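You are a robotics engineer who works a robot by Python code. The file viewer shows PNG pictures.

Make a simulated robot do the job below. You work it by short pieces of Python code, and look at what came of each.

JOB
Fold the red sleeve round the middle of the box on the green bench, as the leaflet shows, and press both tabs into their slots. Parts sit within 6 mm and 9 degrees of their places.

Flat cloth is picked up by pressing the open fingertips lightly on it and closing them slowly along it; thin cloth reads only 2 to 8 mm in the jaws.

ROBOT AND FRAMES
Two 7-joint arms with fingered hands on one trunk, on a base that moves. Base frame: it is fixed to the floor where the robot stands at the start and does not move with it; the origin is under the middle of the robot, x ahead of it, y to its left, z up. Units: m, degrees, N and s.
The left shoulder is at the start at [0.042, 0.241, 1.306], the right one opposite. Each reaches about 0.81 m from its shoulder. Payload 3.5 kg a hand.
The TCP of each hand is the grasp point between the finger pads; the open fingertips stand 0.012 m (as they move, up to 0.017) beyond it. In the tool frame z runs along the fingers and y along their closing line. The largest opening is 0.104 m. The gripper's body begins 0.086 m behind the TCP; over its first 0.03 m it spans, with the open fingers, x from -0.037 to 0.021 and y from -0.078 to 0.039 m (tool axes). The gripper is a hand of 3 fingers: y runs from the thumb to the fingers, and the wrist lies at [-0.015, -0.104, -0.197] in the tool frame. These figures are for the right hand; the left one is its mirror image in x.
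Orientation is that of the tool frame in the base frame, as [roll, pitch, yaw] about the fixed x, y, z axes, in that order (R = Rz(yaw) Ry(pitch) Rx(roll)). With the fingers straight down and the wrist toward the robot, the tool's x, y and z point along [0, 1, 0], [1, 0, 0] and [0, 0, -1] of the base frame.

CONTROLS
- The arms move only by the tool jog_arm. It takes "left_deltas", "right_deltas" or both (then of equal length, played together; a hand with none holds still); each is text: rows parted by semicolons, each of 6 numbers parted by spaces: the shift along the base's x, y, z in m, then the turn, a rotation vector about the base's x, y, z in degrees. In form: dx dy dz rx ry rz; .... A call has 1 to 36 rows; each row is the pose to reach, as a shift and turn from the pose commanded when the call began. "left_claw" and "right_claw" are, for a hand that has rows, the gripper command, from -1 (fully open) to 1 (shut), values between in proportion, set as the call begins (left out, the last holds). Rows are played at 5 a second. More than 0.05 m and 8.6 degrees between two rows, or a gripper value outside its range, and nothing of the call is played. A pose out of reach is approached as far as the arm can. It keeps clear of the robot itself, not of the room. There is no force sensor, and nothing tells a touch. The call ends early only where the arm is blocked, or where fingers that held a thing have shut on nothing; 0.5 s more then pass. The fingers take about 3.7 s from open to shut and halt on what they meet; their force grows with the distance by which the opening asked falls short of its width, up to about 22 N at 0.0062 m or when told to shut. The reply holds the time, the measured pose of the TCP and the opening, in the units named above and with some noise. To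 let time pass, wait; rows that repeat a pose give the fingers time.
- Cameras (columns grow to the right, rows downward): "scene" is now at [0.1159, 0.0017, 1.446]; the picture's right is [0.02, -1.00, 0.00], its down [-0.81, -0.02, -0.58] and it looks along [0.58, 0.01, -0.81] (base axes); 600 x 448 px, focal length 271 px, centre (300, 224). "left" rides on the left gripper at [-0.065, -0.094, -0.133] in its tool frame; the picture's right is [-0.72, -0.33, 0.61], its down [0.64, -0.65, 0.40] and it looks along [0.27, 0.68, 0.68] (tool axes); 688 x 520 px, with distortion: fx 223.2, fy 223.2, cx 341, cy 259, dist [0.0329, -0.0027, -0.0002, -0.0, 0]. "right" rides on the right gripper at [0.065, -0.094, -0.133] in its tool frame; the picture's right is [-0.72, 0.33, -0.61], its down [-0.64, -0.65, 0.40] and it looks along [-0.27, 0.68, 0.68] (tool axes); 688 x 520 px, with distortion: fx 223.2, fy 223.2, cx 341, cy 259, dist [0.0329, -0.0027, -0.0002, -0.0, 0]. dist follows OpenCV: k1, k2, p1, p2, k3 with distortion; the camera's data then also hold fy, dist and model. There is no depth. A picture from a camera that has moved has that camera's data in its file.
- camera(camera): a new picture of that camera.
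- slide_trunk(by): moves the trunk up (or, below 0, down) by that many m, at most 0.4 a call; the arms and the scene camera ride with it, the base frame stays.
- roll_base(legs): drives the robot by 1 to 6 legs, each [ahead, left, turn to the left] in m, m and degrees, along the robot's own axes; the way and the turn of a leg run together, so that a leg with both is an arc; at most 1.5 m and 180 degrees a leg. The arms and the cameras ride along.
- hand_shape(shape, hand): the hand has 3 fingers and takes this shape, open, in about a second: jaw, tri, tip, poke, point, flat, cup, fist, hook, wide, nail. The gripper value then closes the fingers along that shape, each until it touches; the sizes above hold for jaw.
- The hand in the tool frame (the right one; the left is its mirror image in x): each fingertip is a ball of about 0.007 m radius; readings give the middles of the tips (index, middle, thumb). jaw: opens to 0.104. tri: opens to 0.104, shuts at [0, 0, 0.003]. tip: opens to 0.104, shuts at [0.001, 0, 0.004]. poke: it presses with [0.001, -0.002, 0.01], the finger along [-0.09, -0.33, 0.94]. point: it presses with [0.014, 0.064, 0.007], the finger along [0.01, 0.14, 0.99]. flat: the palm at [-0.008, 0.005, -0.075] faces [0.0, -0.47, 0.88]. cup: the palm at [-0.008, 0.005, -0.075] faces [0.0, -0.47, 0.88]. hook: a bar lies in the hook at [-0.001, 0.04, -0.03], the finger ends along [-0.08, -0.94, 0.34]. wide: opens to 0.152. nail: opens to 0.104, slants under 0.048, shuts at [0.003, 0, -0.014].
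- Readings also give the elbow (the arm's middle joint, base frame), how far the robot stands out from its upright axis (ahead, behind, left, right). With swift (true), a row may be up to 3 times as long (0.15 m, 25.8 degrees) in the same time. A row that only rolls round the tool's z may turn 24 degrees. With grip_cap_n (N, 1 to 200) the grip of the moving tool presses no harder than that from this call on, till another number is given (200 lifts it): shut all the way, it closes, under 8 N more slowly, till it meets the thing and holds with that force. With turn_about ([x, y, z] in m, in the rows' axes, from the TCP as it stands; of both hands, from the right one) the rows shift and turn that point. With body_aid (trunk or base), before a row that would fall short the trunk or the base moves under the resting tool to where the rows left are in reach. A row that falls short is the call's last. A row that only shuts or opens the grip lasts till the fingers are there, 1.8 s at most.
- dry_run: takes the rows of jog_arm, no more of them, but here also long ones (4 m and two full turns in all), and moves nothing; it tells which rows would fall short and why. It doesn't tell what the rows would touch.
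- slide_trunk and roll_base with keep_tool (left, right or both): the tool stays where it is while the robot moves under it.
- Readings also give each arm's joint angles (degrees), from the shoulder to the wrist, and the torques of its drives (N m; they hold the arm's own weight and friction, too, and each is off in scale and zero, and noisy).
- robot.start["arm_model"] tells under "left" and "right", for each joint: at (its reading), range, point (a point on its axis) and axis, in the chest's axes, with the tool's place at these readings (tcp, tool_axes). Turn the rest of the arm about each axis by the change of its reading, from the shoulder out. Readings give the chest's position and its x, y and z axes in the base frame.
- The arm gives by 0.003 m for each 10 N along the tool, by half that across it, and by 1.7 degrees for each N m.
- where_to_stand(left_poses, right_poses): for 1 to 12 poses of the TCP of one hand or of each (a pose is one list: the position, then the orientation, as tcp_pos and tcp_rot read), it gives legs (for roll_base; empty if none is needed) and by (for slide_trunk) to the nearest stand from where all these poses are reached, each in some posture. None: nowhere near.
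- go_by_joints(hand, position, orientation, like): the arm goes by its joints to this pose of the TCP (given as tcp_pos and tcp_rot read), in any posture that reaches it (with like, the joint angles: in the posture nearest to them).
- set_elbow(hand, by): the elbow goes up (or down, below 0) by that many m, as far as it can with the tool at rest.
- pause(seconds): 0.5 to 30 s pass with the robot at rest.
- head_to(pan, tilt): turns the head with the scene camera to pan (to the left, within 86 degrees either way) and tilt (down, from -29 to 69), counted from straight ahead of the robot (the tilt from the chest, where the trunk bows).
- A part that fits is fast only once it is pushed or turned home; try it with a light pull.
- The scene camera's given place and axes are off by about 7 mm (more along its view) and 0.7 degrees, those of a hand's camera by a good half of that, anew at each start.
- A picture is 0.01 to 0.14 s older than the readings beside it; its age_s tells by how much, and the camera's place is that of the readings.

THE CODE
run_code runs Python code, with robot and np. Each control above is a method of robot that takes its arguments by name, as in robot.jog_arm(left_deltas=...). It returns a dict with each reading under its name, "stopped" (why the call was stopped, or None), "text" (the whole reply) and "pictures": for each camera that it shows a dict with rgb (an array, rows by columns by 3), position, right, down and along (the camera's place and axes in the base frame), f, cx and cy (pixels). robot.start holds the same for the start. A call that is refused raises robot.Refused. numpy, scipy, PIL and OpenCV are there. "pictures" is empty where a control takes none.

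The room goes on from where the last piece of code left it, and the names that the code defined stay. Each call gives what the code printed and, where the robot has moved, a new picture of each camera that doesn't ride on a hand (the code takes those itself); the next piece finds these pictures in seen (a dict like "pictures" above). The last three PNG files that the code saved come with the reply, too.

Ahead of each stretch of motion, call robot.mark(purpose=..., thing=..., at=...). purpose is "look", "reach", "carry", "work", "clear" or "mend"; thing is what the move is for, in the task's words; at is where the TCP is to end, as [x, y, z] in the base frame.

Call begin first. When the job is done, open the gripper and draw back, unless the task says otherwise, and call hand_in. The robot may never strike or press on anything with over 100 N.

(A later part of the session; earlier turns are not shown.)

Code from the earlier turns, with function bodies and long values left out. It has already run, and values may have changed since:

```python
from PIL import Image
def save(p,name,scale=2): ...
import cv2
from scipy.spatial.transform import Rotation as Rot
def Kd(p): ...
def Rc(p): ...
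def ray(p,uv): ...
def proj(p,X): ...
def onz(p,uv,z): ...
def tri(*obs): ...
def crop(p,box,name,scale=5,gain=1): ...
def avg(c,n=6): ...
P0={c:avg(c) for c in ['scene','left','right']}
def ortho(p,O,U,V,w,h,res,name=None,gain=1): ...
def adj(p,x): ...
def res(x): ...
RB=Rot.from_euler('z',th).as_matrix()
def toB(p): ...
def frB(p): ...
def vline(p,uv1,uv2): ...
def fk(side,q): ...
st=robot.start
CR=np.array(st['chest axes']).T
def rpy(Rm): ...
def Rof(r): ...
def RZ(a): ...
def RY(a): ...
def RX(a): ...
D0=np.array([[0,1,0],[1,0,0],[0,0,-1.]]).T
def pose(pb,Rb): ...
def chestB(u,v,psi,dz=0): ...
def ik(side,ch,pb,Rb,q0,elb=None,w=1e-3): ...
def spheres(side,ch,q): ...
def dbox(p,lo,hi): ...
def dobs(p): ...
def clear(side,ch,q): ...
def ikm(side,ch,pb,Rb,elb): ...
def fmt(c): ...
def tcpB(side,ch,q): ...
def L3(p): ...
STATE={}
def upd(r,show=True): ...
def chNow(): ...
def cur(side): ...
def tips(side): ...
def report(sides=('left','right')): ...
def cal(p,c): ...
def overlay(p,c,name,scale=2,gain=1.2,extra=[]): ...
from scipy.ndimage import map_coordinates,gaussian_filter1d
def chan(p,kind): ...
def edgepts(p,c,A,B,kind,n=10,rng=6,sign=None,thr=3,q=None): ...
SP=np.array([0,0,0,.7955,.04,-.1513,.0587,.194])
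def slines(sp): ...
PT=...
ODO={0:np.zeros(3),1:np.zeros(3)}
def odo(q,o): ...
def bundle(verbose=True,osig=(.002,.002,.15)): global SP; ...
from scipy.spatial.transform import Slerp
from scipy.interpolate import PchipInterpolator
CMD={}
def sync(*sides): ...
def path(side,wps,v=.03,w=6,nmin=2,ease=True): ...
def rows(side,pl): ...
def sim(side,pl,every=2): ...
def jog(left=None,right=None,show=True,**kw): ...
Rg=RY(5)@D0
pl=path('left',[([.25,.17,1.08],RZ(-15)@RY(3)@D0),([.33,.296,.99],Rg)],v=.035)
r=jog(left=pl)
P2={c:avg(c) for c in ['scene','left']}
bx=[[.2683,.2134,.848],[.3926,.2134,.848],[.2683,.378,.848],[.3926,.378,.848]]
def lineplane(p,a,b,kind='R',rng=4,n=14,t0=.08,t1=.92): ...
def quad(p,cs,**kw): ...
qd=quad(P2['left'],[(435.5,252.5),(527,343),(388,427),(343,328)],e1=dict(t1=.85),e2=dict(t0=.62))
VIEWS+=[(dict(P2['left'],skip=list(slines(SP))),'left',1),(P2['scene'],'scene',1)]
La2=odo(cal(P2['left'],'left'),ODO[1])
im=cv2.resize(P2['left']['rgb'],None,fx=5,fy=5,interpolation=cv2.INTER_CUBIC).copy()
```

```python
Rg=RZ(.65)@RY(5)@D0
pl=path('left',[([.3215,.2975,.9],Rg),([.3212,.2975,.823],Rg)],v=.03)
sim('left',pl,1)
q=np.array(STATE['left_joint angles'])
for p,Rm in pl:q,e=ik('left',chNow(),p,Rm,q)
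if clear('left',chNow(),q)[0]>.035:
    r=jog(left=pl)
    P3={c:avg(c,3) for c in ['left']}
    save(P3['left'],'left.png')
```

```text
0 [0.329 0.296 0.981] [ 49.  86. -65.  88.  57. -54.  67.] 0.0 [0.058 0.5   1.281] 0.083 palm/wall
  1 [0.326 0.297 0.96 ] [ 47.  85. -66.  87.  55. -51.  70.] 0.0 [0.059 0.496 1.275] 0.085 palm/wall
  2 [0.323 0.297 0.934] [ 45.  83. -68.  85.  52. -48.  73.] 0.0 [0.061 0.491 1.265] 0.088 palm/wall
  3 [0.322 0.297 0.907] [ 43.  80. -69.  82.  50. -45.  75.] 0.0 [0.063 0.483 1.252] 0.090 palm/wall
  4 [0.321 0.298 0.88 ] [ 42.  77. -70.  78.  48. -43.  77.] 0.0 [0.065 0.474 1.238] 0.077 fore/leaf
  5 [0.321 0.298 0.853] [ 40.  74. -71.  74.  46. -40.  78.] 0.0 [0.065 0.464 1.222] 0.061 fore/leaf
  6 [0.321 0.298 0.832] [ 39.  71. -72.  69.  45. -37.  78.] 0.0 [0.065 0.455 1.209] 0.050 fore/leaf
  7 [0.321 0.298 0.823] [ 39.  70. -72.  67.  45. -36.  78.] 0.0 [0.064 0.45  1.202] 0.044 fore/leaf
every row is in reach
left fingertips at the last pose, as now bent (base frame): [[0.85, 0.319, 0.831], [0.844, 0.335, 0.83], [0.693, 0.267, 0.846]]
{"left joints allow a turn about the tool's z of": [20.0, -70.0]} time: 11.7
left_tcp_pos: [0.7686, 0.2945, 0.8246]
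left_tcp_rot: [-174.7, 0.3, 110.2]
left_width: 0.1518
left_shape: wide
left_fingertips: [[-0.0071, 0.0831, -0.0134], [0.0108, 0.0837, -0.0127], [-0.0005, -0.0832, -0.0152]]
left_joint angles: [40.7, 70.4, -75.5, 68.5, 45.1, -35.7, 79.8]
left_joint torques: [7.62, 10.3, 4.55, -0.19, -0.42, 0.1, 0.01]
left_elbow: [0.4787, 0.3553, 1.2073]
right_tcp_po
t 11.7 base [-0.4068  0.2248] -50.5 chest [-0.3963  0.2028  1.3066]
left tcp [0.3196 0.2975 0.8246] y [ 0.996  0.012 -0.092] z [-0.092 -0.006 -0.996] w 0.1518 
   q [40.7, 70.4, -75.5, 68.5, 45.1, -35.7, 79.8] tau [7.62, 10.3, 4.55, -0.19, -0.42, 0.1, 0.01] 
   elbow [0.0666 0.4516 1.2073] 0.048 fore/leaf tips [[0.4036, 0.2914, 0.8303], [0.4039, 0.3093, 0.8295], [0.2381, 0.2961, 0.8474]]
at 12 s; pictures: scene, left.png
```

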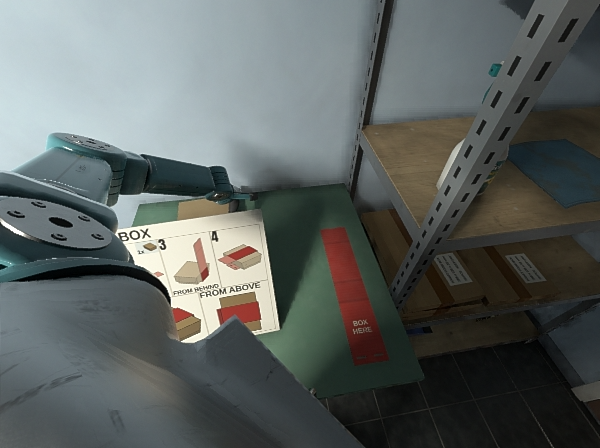

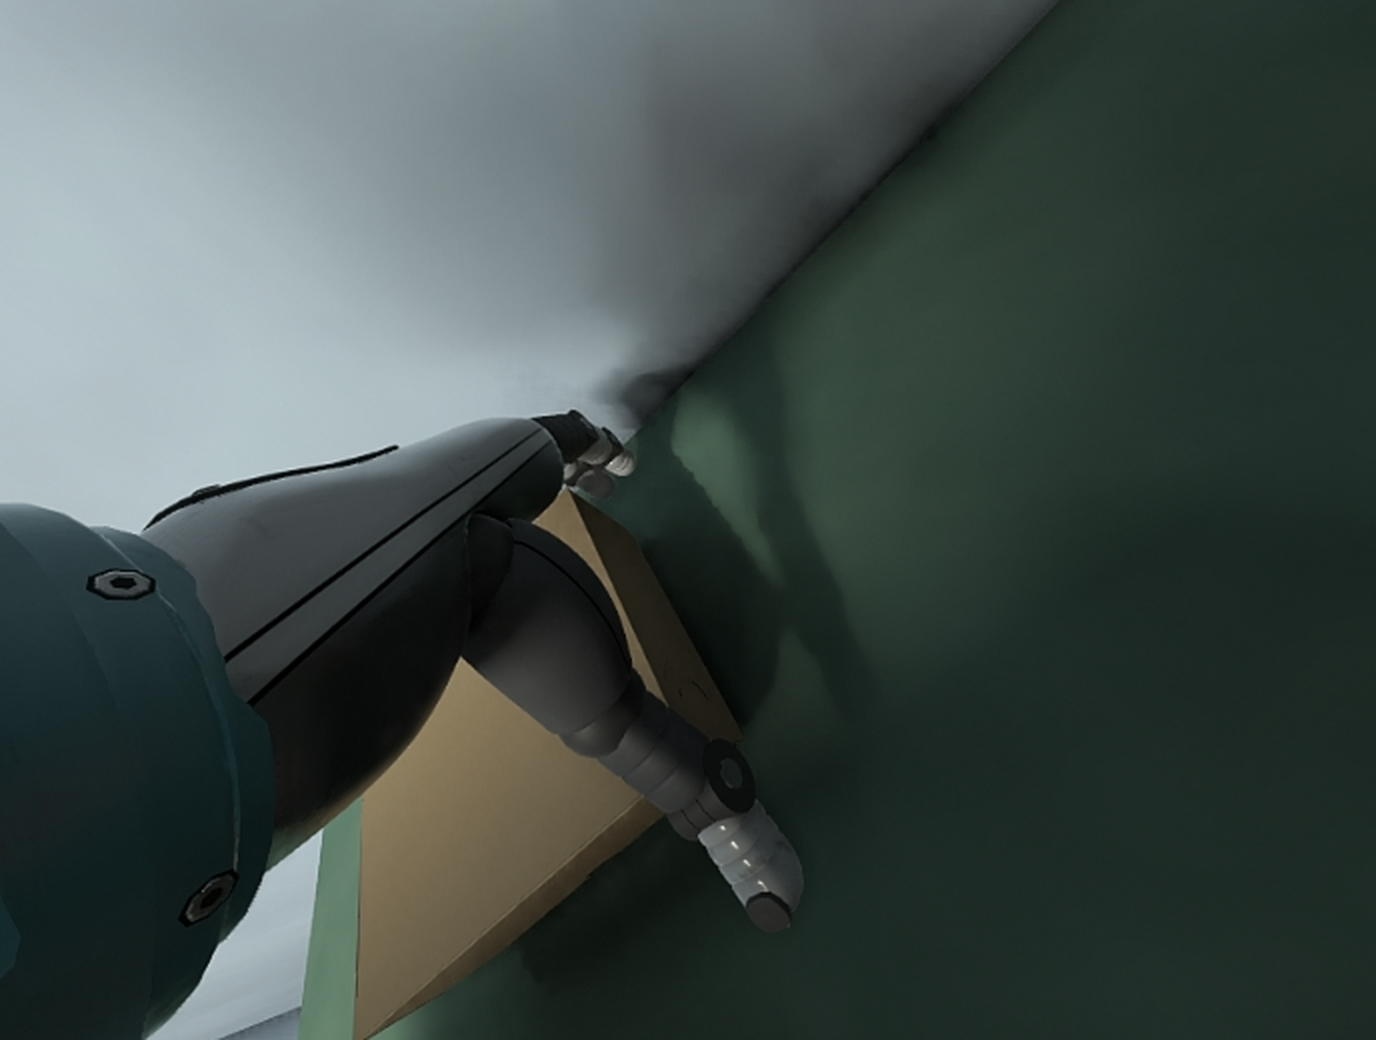

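```python
p3=P3['left']
def inter(p,n1,n2):
    v=np.cross(n1,n2);v*=np.sign(v@p['along']);return proj(p,p['position']+v)[0]
nN=lineplane(p3,(182,517),(320,398.5),rng=3);nL=lineplane(p3,(180.5,403),(178,516),kind='red',rng=3);nR=lineplane(p3,(285.5,246),(305,296),rng=2.5);nF=lineplane(p3,(284,245),(268,262),rng=2.5)
print(inter(p3,nN,nL),inter(p3,nN,nR),inter(p3,nF,nR))
r=jog(left=[CMD['left']],left_claw=1,grip_cap_n=14)
print(STATE['left_fingertips'])
P4={c:avg(c,3) for c in ['left']}
save(P4['left'],'left.png')
```

```text
[175.9678 524.2817] [341.7788 381.0244] [283.6865 242.5411]
{"left joints allow a turn about the tool's z of": [20.0, -70.0]} time: 17.2
left_tcp_pos: [0.7687, 0.2943, 0.8249]
left_tcp_rot: [-174.9, 0.3, 110.2]
left_width: 0.0
left_shape: wide
left_fingertips: [[-0.0054, 0.0028, 0.0038], [0.0108, 0.0038, 0.0038], [-0.0002, -0.0091, 0.0029]]
left_joint angles: [40.7, 70.4, -75.5, 68.6, 45.0, -35.8, 79.8]
left_joint torques: [7.74, 10.13, 4.3, -0.15, -0.28, 0.16, -0.04]
left_elbow: [0.4787, 0.3553, 1.2073]
right_tcp_pos: [
t 17.2 base [-0.4068  0.2248] -50.5 chest [-0.3963  0.2028  1.3065]
left tcp [0.3196 0.2972 0.8249] y [ 0.996  0.012 -0.089] z [-0.089 -0.006 -0.996] w 0.0 
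   q [40.7, 70.4, -75.5, 68.6, 45.0, -35.8, 79.8] tau [7.74, 10.13, 4.3, -0.15, -0.28, 0.16, -0.04] 
   elbow [0.0666 0.4516 1.2073] 0.048 fore/leaf tips [[0.3221, 0.2919, 0.8209], [0.3229, 0.3081, 0.8207], [0.3103, 0.2969, 0.8228]]
[[-0.0054, 0.0028, 0.0038], [0.0108, 0.0038, 0.0038], [-0.0002, -0.0091, 0.0029]]
at 17 s; pictures: scene, left.png
```

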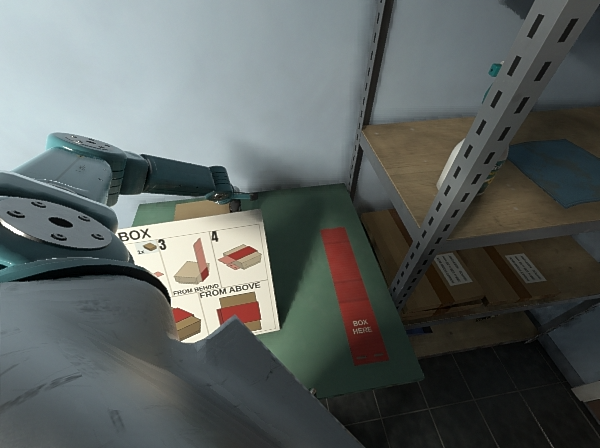

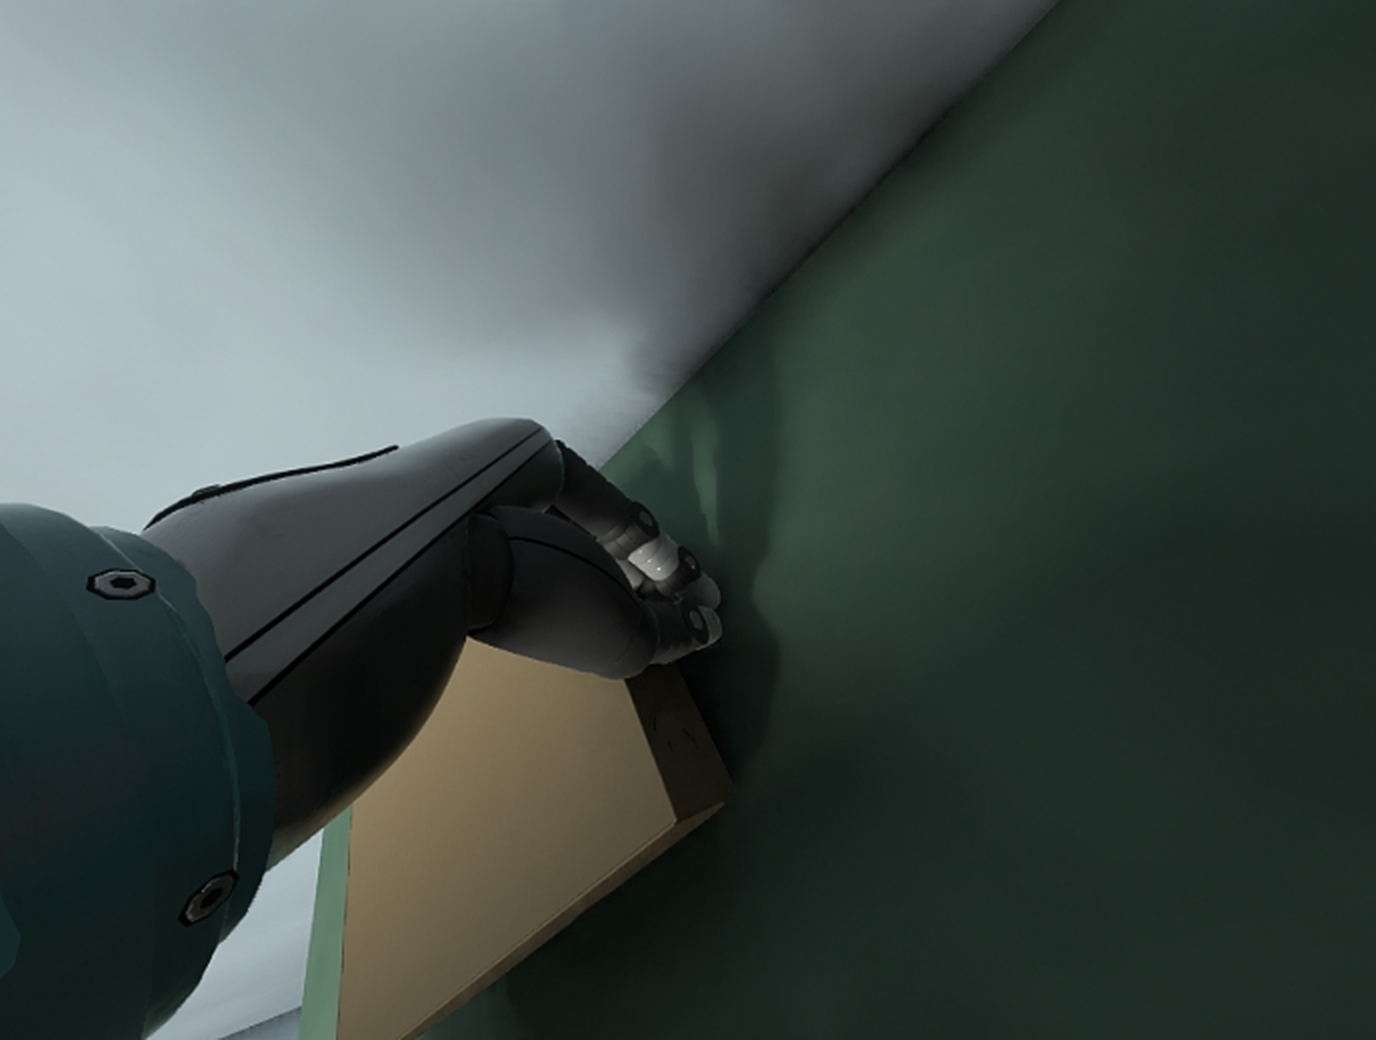

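```python
La3=cal(p3,'left')
print('before closing',[toB(onz(La3,uv,.8525))[:2] for uv in [(175.97,524.28),(341.78,381.02),(283.69,242.54)]])
P4={c:avg(c,4) for c in ['left','scene']}
p4=P4['left'];La4=cal(p4,'left')
nN=lineplane(p4,(203,517),(338,410),rng=3);nL=lineplane(p4,(175.5,408),(169,516),kind='red',rng=3);nR=lineplane(p4,(313,341),(338,410),rng=2.5)
print('now',[toB(onz(La4,uv,.8525))[:2] for uv in [inter(p4,nN,nL),inter(p4,nN,nR),(313,341),(175.5,408)]])
crop(P4['scene'],(110,150,300,260),'a.png',7,1.5)
crop(P2['scene'],(110,150,300,260),'b.png',7,1.5)
```

```text
before closing [array([0.253 , 0.4716]), array([0.2674, 0.3087]), array([0.3914, 0.316 ])]
now [array([0.2456, 0.4827]), array([0.2562, 0.3167]), array([0.2969, 0.3187]), array([0.3295, 0.4866])]
at 17 s; pictures: a.png, b.png
```

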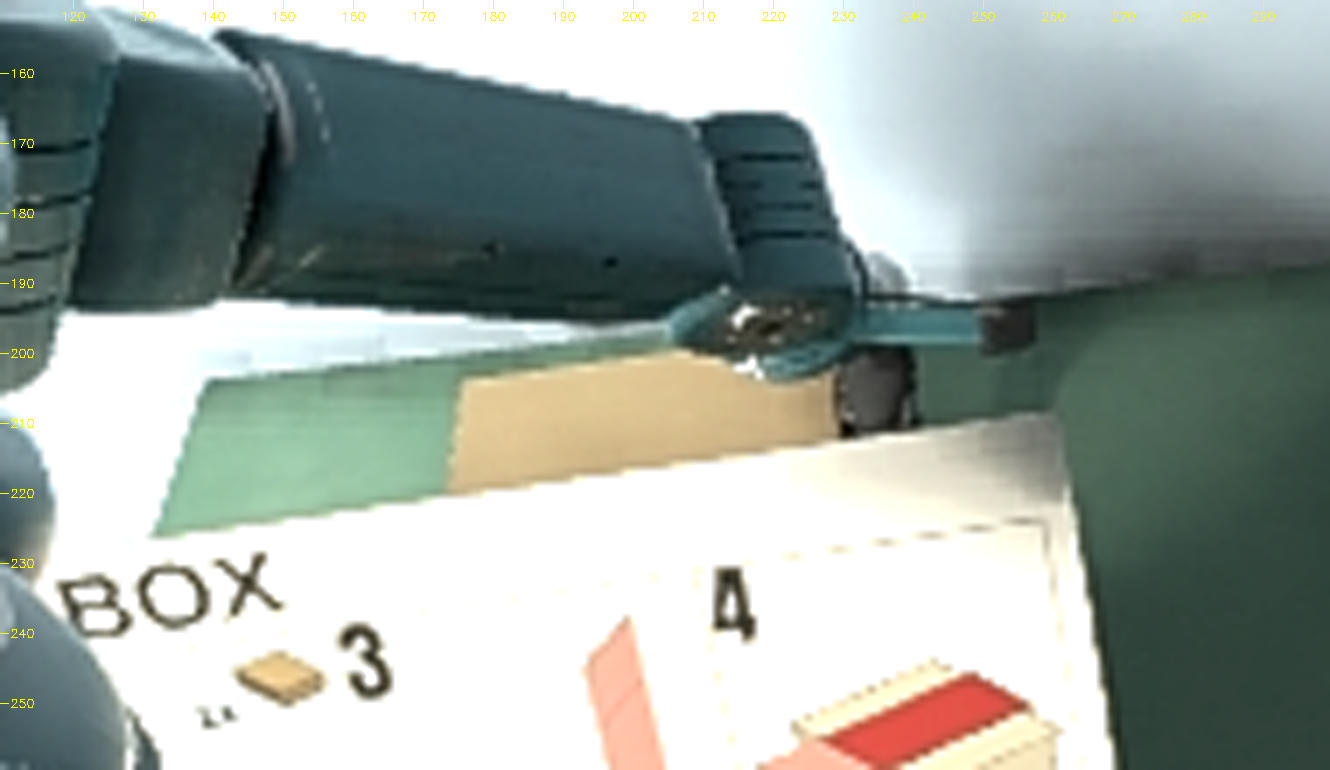

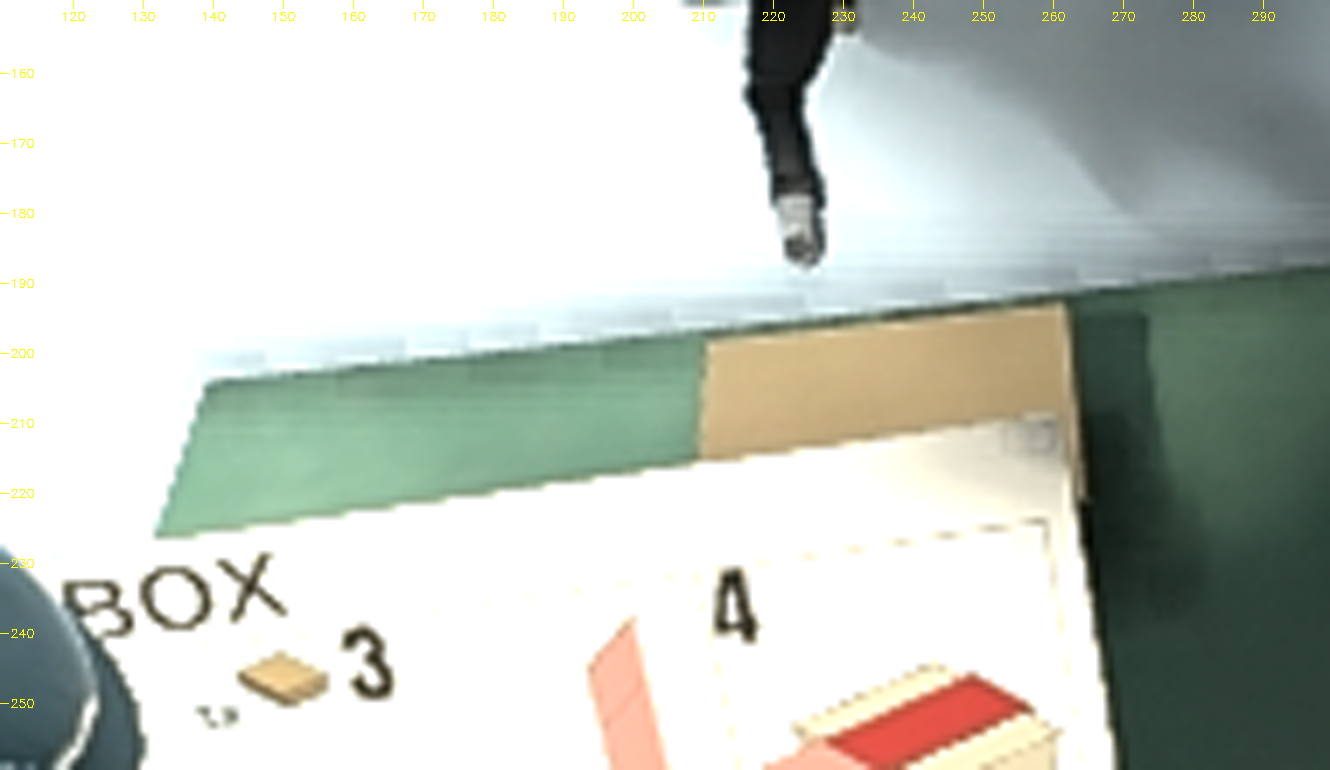

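```python
Rg=RZ(3.2)@RY(5)@D0
robot.mark(purpose='mend',thing='box',at=L3(frB([.3146,.403,.823])))
pl=path('left',[([.321,.295,.862],None),([.32,.32,.878],None),([.3146,.403,.878],Rg)],v=.0075)
print(len(pl));sim('left',pl,6)
r=jog(left=pl,left_claw=-1)
P5={c:avg(c,3) for c in ['left']}
def boxc(u,v,a,z=.8525): return [np.array([u,v,z])+RZ(a)@[i*.0628,j*.083,0] for i,j in((1,-1),(-1,-1),(-1,1),(1,1))]
X={}
overlay(P5['left'],'left','left.png',gain=1.5,extra=boxc(.3136,.4032,3.2))
```

```text
23
  0 [0.321 0.297 0.826] [ 41.  70. -75.  68.  45. -36.  80.] 0.0 [0.067 0.45  1.208] 0.049 fore/leaf
  6 [0.321 0.296 0.865] [ 43.  76. -74.  76.  47. -41.  78.] 0.0 [0.068 0.467 1.233] 0.070 fore/leaf
  12 [0.319 0.336 0.878] [ 41.  82. -75.  79.  49. -37.  78.] 0.0 [0.061 0.49  1.255] 0.079 fore/leaf
  18 [0.316 0.379 0.878] [ 38.  86. -77.  79.  51. -31.  79.] 0.0 [0.054 0.505 1.269] 0.080 fore/leaf
  22 [0.315 0.403 0.878] [ 36.  88. -79.  79.  52. -28.  80.] 0.0 [0.05  0.511 1.277] 0.080 fore/leaf
every row is in reach
left fingertips at the last pose, as now bent (base frame): [[0.733, 0.388, 0.875], [0.726, 0.404, 0.875], [0.721, 0.389, 0.876]]
{"left joints allow a turn about the tool's z of": [10.0, -90.0]} time: 22.5
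left_tcp_pos: [0.727, 0.3922, 0.88]
left_tcp_rot: [-174.8, 0.4, 112.7]
left_width: 0.1515
left_shape: wide
left_fingertips: [[-0.006, 0.0826, -0.0136], [0.0112, 0.0837, -0.0133], [0.0003, -0.0841, -0.0147]]
left_joint angles: [34.6, 88.7, -76.8, 79.4, 51.8, -27.5, 79.9]
left_joint torques: [4.62, 12.99, 4.15, -0.79, -0.33, 0.31, 0.01]
left_elbow: [0.4421, 0.4074, 1.2753]
right_tcp_pos: 
t 22.5 base [-0.4068  0.2248] -50.5 chest [-0.3964  0.2027  1.3065]
left tcp [0.313  0.4035 0.88  ] y [ 0.994  0.055 -0.091] z [-0.09  -0.012 -0.996] w 0.1515 
   q [34.6, 88.7, -76.8, 79.4, 51.8, -27.5, 79.9] tau [4.62, 12.99, 4.15, -0.79, -0.33, 0.31, 0.01] 
   elbow [0.0495 0.5129 1.2753] 0.081 fore/leaf tips [[0.3967, 0.4022, 0.8861], [0.3968, 0.4194, 0.8856], [0.2307, 0.3993, 0.9023]]
at 22 s; pictures: scene, left.png
```

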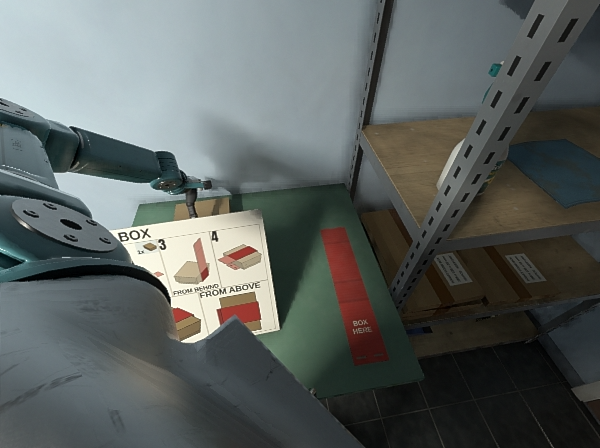

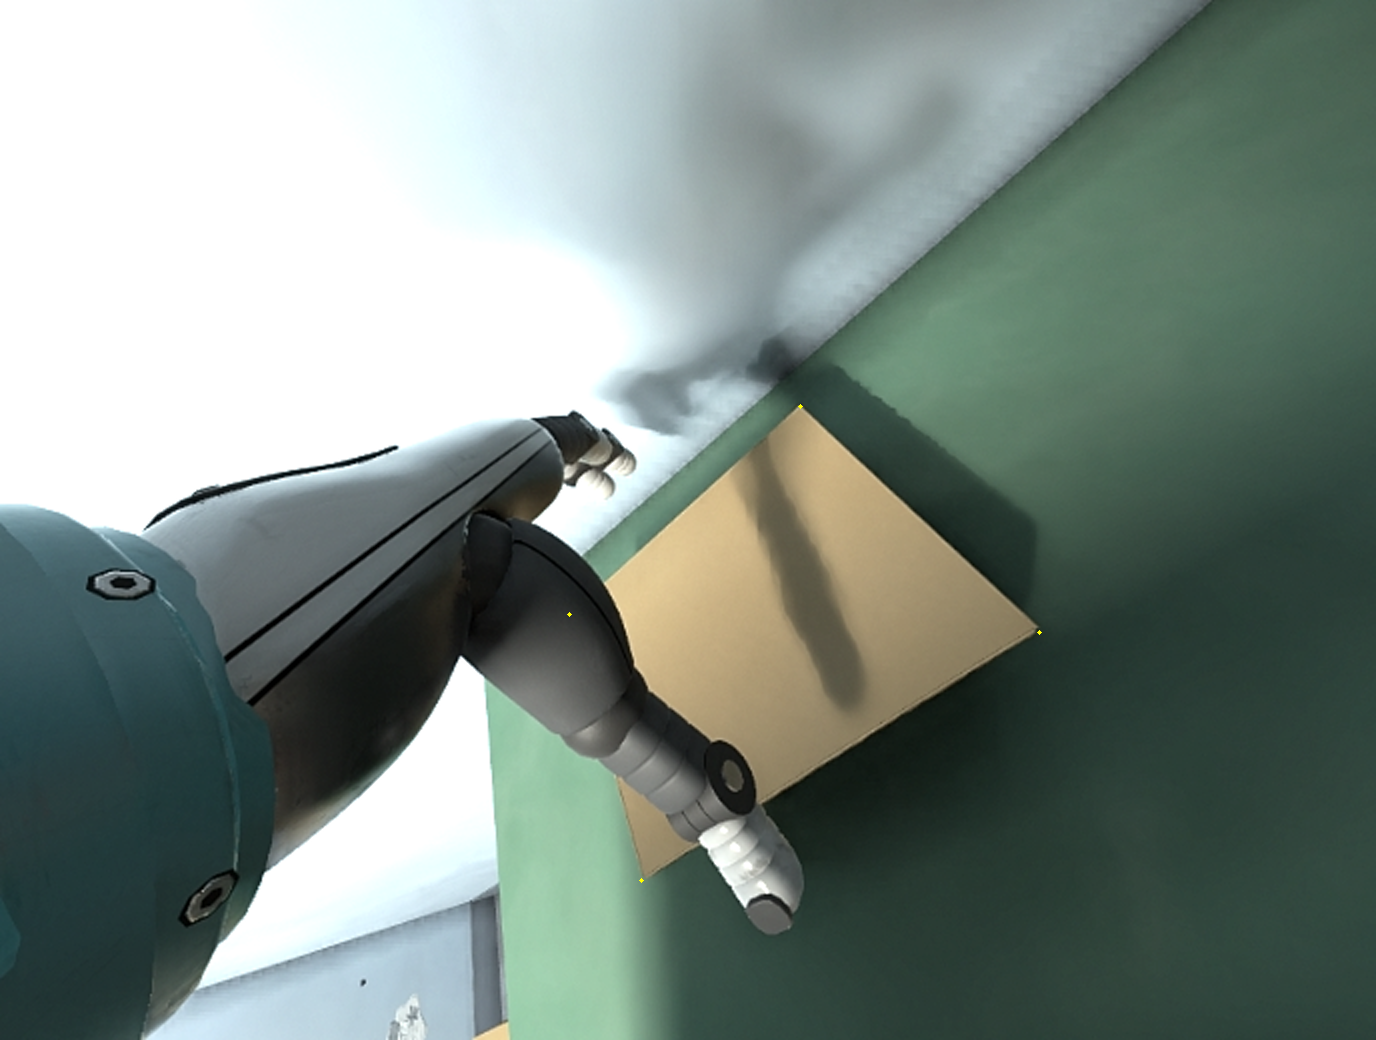

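```python
robot.mark(purpose='reach',thing='box',at=L3(frB([.3146,.403,.822])))
pl=path('left',[([.3148,.403,.822],Rg)],v=.02)
sim('left',pl,4)
r=jog(left=pl)
P6={c:avg(c,3) for c in ['left']}
overlay(P6['left'],'left','left.png',gain=1.5,extra=boxc(.3136,.4032,3.2))
```

```text
0 [0.315 0.403 0.872] [ 34.  87. -77.  78.  51. -27.  80.] 0.0 [0.051 0.509 1.273] 0.077 fore/leaf
  4 [0.315 0.403 0.822] [ 32.  79. -79.  68.  48. -23.  83.] 0.0 [0.056 0.49  1.235] 0.051 fore/leaf
every row is in reach
left fingertips at the last pose, as now bent (base frame): [[0.808, 0.42, 0.83], [0.801, 0.435, 0.829], [0.652, 0.361, 0.845]]
{"left joints allow a turn about the tool's z of": [10.0, -80.0]} time: 24.0
left_tcp_pos: [0.7265, 0.3916, 0.8267]
left_tcp_rot: [-174.5, 0.0, 112.7]
left_width: 0.1515
left_shape: wide
left_fingertips: [[-0.006, 0.0826, -0.0136], [0.0112, 0.0837, -0.0133], [0.0003, -0.0841, -0.0147]]
left_joint angles: [31.9, 80.1, -77.9, 69.0, 49.5, -23.2, 81.5]
left_joint torques: [3.22, 10.22, 2.56, -0.63, -0.36, 0.04, -0.06]
left_elbow: [0.4553, 0.3923, 1.238]
right_tcp_po
t 24.0 base [-0.4068  0.2248] -50.5 chest [-0.3976  0.2034  1.3058]
left tcp [0.3123 0.4031 0.8267] y [ 0.994  0.055 -0.096] z [-0.096 -0.005 -0.995] w 0.1515 
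   q [31.9, 80.1, -77.9, 69.0, 49.5, -23.2, 81.5] tau [3.22, 10.22, 2.56, -0.63, -0.36, 0.04, -0.06] 
   elbow [0.0569 0.4943 1.238 ] 0.052 fore/leaf tips [[0.396, 0.4017, 0.8323], [0.3961, 0.4189, 0.8319], [0.2301, 0.3988, 0.8494]]
at 24 s; pictures: scene, left.png
```

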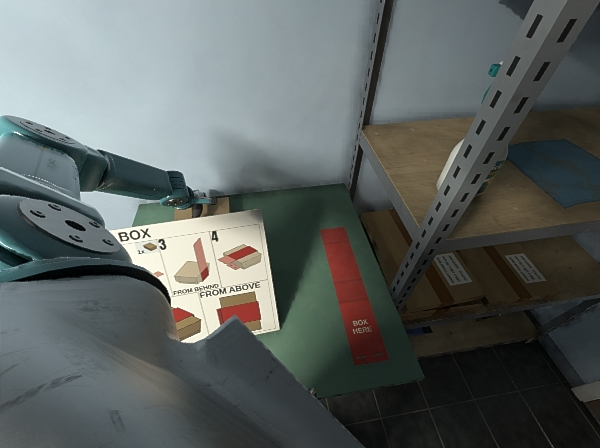

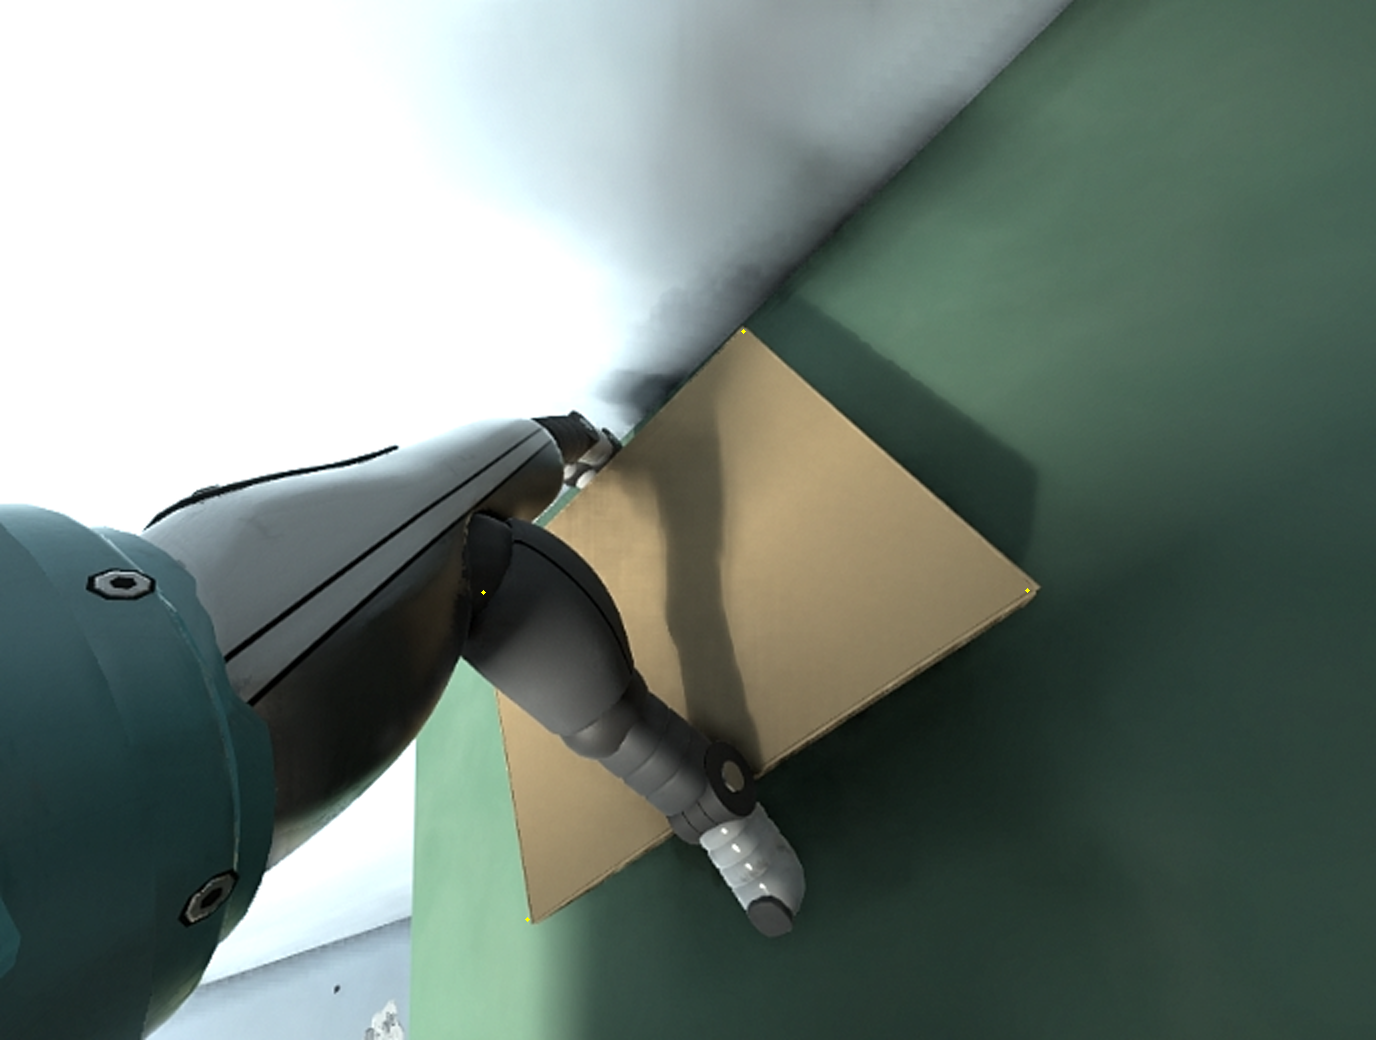

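```python
r=robot.camera(camera='left');print([k for k in r])
def tool_from_cam(p,side):
    s=1 if side=='right' else -1
    Rt=Rc(p).T@CAMR[side].T
    return toB(p['position']-Rt@CAMP[side]),RB.T@Rt
CAMR={s:Rof(st[s+'_tcp_rot']).T@Rc(P0[s]).T for s in('left','right')}
CAMP={s:Rof(st[s+'_tcp_rot']).T@(P0[s]['position']-st[s+'_tcp_pos']) for s in('left','right')}
print(CAMP,tool_from_cam(P6['left'],'left')[0],tool_from_cam(P5['left'],'left')[0])
if 'left_tcp_pos' in r: upd(r,False);report(['left'])
```

```text
['stopped', 'text', 'taken', 'pictures']
{'left': array([-0.0647, -0.0934, -0.1327]), 'right': array([ 0.0651, -0.093 , -0.1304])} [0.3118 0.4024 0.8277] [0.3133 0.4034 0.8802]
at 24 s; pictures: none, as the robot has not moved
```

```python
data=[([39.2,19.0,-11.5,116.7,19.6,-110.2,19.6],[11.59,2.34,2.45,2.98,-0.19,0.6,-0.03]),
([70.4,53.9,-62.6,116.7,50.3,-83.1,56.9],[11.5,2.94,6.19,1.34,-0.39,0.39,-0.03]),
([49.2,86.9,-64.5,88.2,57.7,-54.0,66.0],[6.78,9.81,5.7,0.21,-0.49,0.3,0.01]),
([40.7,70.4,-75.5,68.5,45.1,-35.7,79.8],[7.62,10.3,4.55,-0.19,-0.42,0.1,0.01]),
([34.6,88.7,-76.8,79.4,51.8,-27.5,79.9],[4.62,12.99,4.15,-0.79,-0.33,0.31,0.01]),
([31.9,80.1,-77.9,69.0,49.5,-23.2,81.5],[3.22,10.22,2.56,-0.63,-0.36,0.04,-0.06])]
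def greg(side,q,Cr=None):
    Cr=CR if Cr is None else Cr
    p,Rm,Pj,Aj=fk(side,q);up=Cr.T@[0,0,9.81];cols=[]
    for pt,n in((Pj[2],2),(Pj[3],3),(Pj[5],4),(Pj[6],6)):
        c=np.cross(Aj,pt-Pj)@up;c[n:]=0;cols.append(c)
    return np.array(cols).T
A=np.vstack([greg('left',q) for q,t in data[:5]]);b=np.concatenate([t for q,t in data[:5]])
GM=np.linalg.lstsq(A,b,rcond=None)[0];print(GM)
for q,t in data:print(np.round(np.array(t)-greg('left',q)@GM,2))
p,Rm,Pj,Aj=fk('left',data[-1][0]);print('10N up at tcp',-np.cross(Aj,p-Pj)@(CR.T@[0,0,10]))
crop(avg('scene',3),(0,110,290,280),'a.png',5,1.5)
```

```text
[-1.3955  3.2537 -0.0935  1.7694]
[-0.19  0.11  0.13 -0.01 -0.01  0.06 -0.03]
[-0.2   0.39  0.25  0.42  0.09  0.08 -0.03]
[ 0.29  0.01 -0.24  0.35 -0.12  0.09  0.01]
[ 0.06 -0.2   0.1   0.16 -0.13  0.01  0.01]
[ 0.09  0.21 -0.2   0.35 -0.1   0.22  0.01]
[-1.87 -2.69 -1.25  0.6  -0.17 -0.04 -0.06]
10N up at tcp [-2.7679 -3.8213 -2.3714  0.9992  0.2502 -0.2595 -0.0799]
at 24 s; pictures: a.png
```

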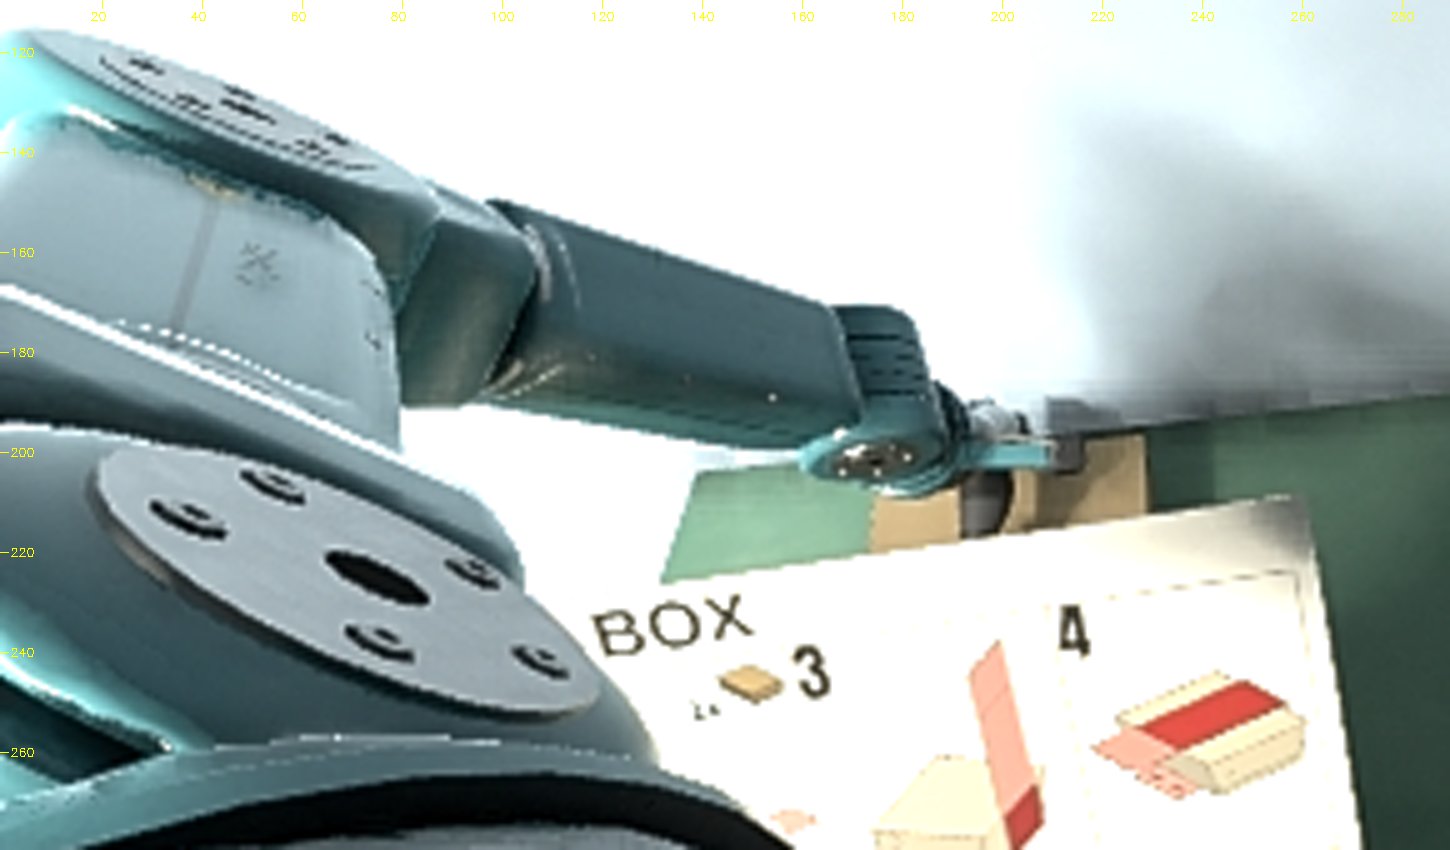

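```python
def ontoolx(p,side,uv,x):
    pt,Rt=tool_from_cam(p,side);q=cal(p,side)
    o=Rt.T@(toB(q['position'])-pt);v=Rt.T@RB.T@ray(q,uv);return o+v*(x-o[0])/v[0]
for nm,p,l in [('jaw',P0['left'],[('i tip',(329,253),-.006),('i dip',(321,249),-.006),('i pip',(306,242),-.006),('t tip',(381,388),0),('t nail',(384,398),0),('t ip',(358,369),0),('t mcp',(315,342),0)]),
               ('wide',P2['left'],[('i tip',(311.5,231),-.006),('i dip',(302,223),-.006),('i pip',(287,216),-.006),('t tip',(387,445),0),('t nail',(384,457),0),('t ip',(356,396),0),('t mcp',(304,354),0)])]:
    for n,uv,x in l:print(nm,n,ontoolx(p,'left',uv,x))
crop(P6['left'],(255,190,345,270),'a.png',12,1.6)
crop(P5['left'],(255,190,345,270),'b.png',12,1.6)
```

```text
jaw i tip [-0.006   0.0545 -0.0014]
jaw i dip [-0.006   0.0523 -0.0133]
jaw i pip [-0.006   0.0478 -0.033 ]
jaw t tip [ 0.     -0.0618 -0.0018]
jaw t nail [ 0.     -0.067  -0.0033]
jaw t ip [ 0.     -0.0521 -0.0185]
jaw t mcp [ 0.     -0.0406 -0.0486]
wide i tip [-0.006   0.0777 -0.0165]
wide i dip [-0.006   0.0811 -0.0278]
wide i pip [-0.006   0.0739 -0.0471]
wide t tip [ 0.     -0.0857 -0.0186]
wide t nail [ 0.     -0.089  -0.0245]
wide t ip [ 0.     -0.0657 -0.0295]
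wide t mcp [ 0.     -0.048  -0.0584]
at 24 s; pictures: a.png, b.png
```

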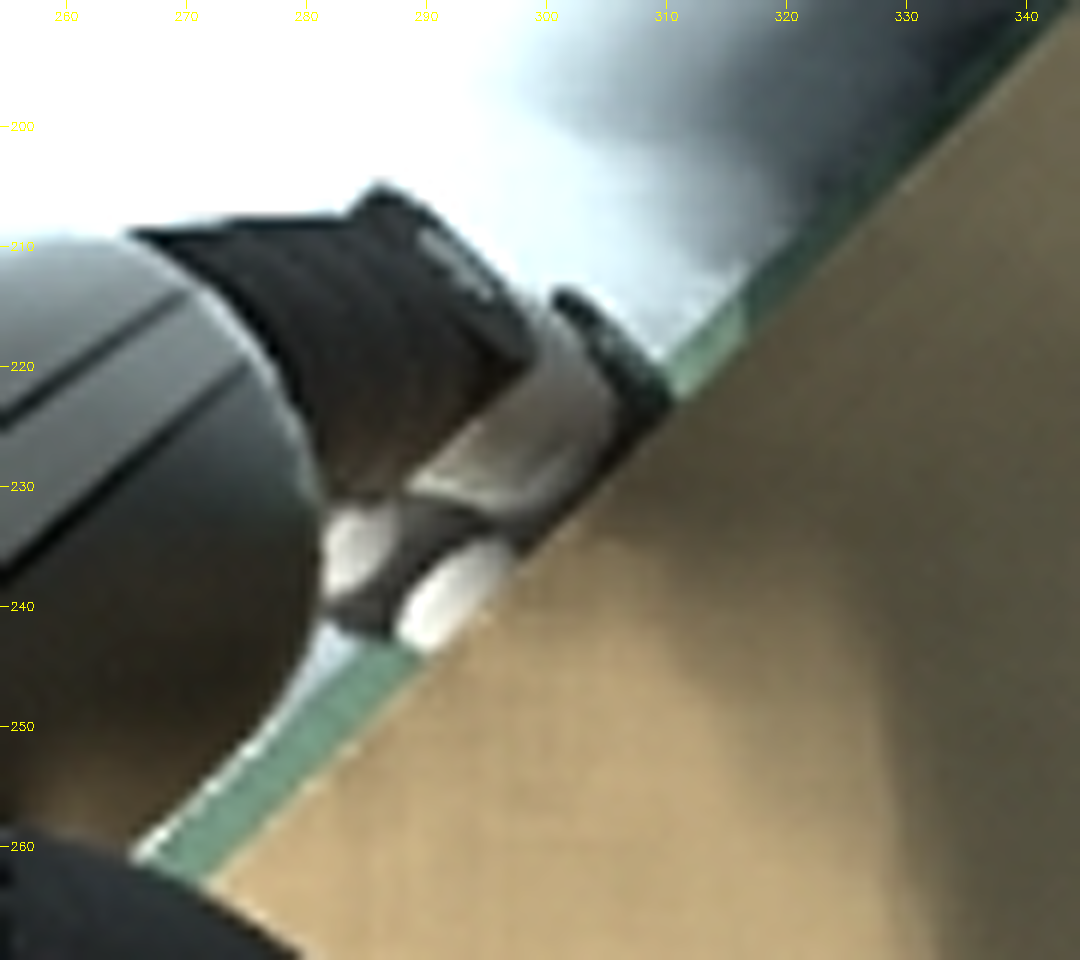

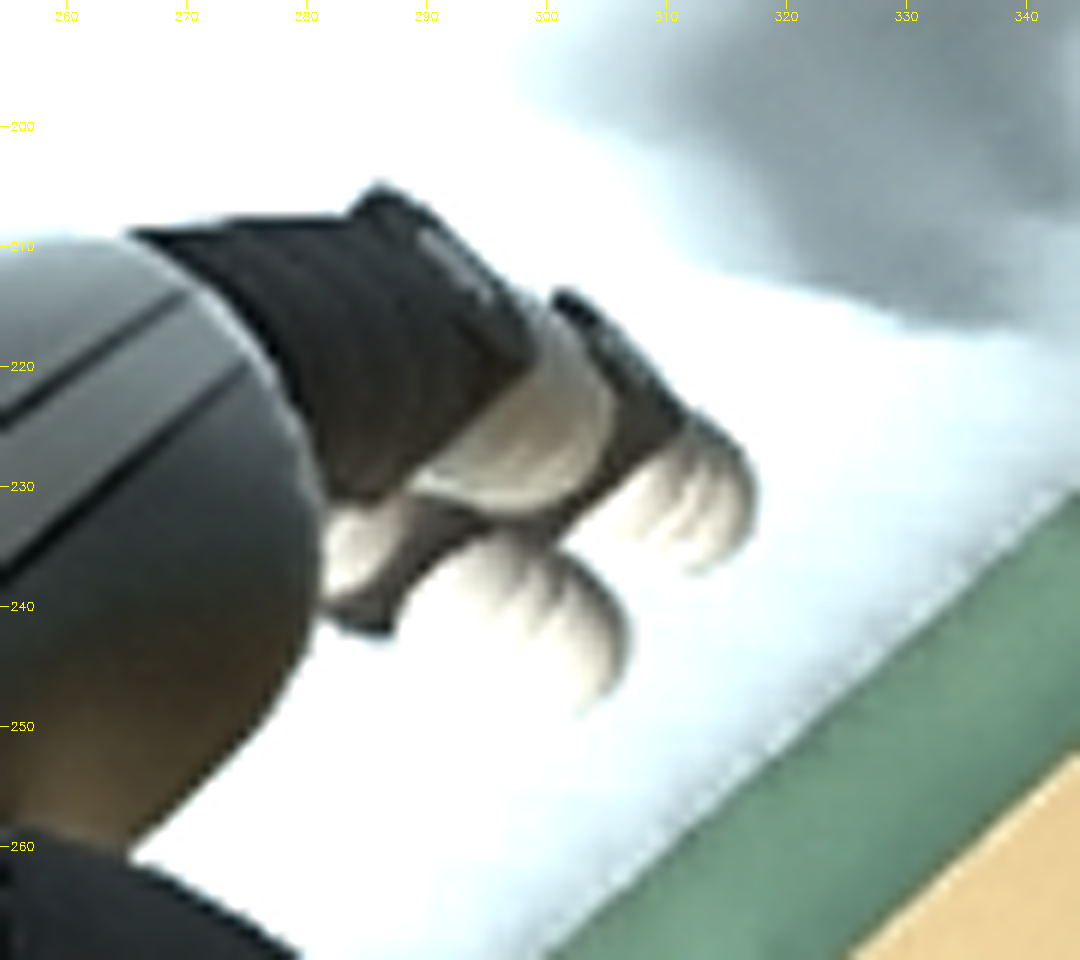

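```python
Rg=RZ(3.2)@RY(3)@D0
pl=path('left',[([.312,.403,.830],None),([.3055,.4025,.830],RZ(3.2)@RY(4.5)@D0),([.3035,.4024,.8235],Rg)],v=.006,w=1.5,ease=False)
print(len(pl));sim('left',pl,4)
r=jog(left=pl)
def resid(side='left'): return np.round(np.array(STATE[side+'_joint torques'])-greg(side,STATE[side+'_joint angles'],np.array(STATE['chest axes']).T)@GM,2)
print(resid())
p=avg('left',3);overlay(p,'left','a.png',gain=1.5,extra=boxc(.3136,.4032,3.2))
r=jog(left=[CMD['left']],left_claw=1,grip_cap_n=14)
print(STATE['left_fingertips'],resid())
P7={c:avg(c,3) for c in ['left']}
overlay(P7['left'],'left','left.png',gain=1.5,extra=boxc(.3136,.4032,3.2))
```

```text
4
  0 [0.313 0.403 0.829] [ 32.  81. -78.  70.  48. -24.  83.] 0.0 [0.054 0.494 1.24 ] 0.053 fore/leaf
  3 [0.304 0.402 0.824] [ 29.  81. -77.  74.  35. -24.  96.] 0.0 [0.052 0.498 1.241] 0.041 fore/leaf
every row is in reach
left fingertips at the last pose, as now bent (base frame): [[0.797, 0.415, 0.834], [0.791, 0.431, 0.833], [0.641, 0.356, 0.844]]
{"left joints allow a turn about the tool's z of": [20.0, -90.0]} time: 25.3
left_tcp_pos: [0.719, 0.3872, 0.8256]
left_tcp_rot: [-177.1, 0.4, 112.6]
left_width: 0.1516
left_shape: wide
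left_fingertips: [[-0.006, 0.0835, -0.0143], [0.0112, 0.0837, -0.0133], [0.0007, -0.0844, -0.0162]]
left_joint angles: [27.9, 81.6, -76.1, 74.1, 34.5, -24.2, 97.3]
left_joint torques: [4.63, 12.81, 3.66, -0.68, -0.15, 0.0, -0.05]
left_elbow: [0.4508, 0.396, 1.2394]
right_tcp_pos:
t 25.3 base [-0.4068  0.2248] -50.5 chest [-0.3959  0.2032  1.3064]
left tcp [0.3038 0.4014 0.8256] y [ 0.997  0.053 -0.051] z [-0.05  -0.01  -0.999] w 0.1516 
   q [27.9, 81.6, -76.1, 74.1, 34.5, -24.2, 97.3] tau [4.63, 12.81, 3.66, -0.68, -0.15, 0.0, -0.05] 
   elbow [0.0539 0.4993 1.2394] 0.042 fore/leaf tips [[0.3881, 0.4, 0.8357], [0.3873, 0.4172, 0.8346], [0.2204, 0.3978, 0.846]]
[-0.08 -0.41 -0.13  0.4   0.07  0.06 -0.05]
{"left joints allow a turn about the tool's z of": [20.0, -90.0]} time: 26.6
left_tcp_pos: [0.719, 0.3873, 0.826]
left_tcp_rot: [-177.1, 0.5, 112.7]
left_width: 0.1458
left_shape: wide
left_fingertips: [[-0.0064, 0.0808, -0.013], [0.0105, 0.0737, -0.0053], [-0.0005, -0.0822, -0.0135]]
left_joint angles: [28.0, 81.6, -76.1, 74.0, 34.8, -24.1, 97.0]
left_joint torques: [4.37, 12.0, 2.43, -0.77, -0.03, 0.02, -0.13]
left_elbow: [0.4508, 0.396, 1.2394]
right_tcp_pos:
t 26.6 base [-0.4068  0.2248] -50.5 chest [-0.3961  0.2032  1.3064]
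left tcp [0.3038 0.4015 0.826 ] y [ 0.997  0.055 -0.051] z [-0.05  -0.012 -0.999] w 0.1458 
   q [28.0, 81.6, -76.1, 74.0, 34.8, -24.1, 97.0] tau [4.37, 12.0, 2.43, -0.77, -0.03, 0.02, -0.13] 
   elbow [0.0539 0.4993 1.2394] 0.043 fore/leaf tips [[0.3854, 0.3997, 0.835], [0.377, 0.4161, 0.8275], [0.2225, 0.3966, 0.8436]]
[[-0.0064, 0.0808, -0.013], [0.0105, 0.0737, -0.0053], [-0.0005, -0.0822, -0.0135]] [-0.35 -1.22 -1.36  0.32  0.19  0.08 -0.13]
at 27 s; pictures: scene, a.png, left.png
```

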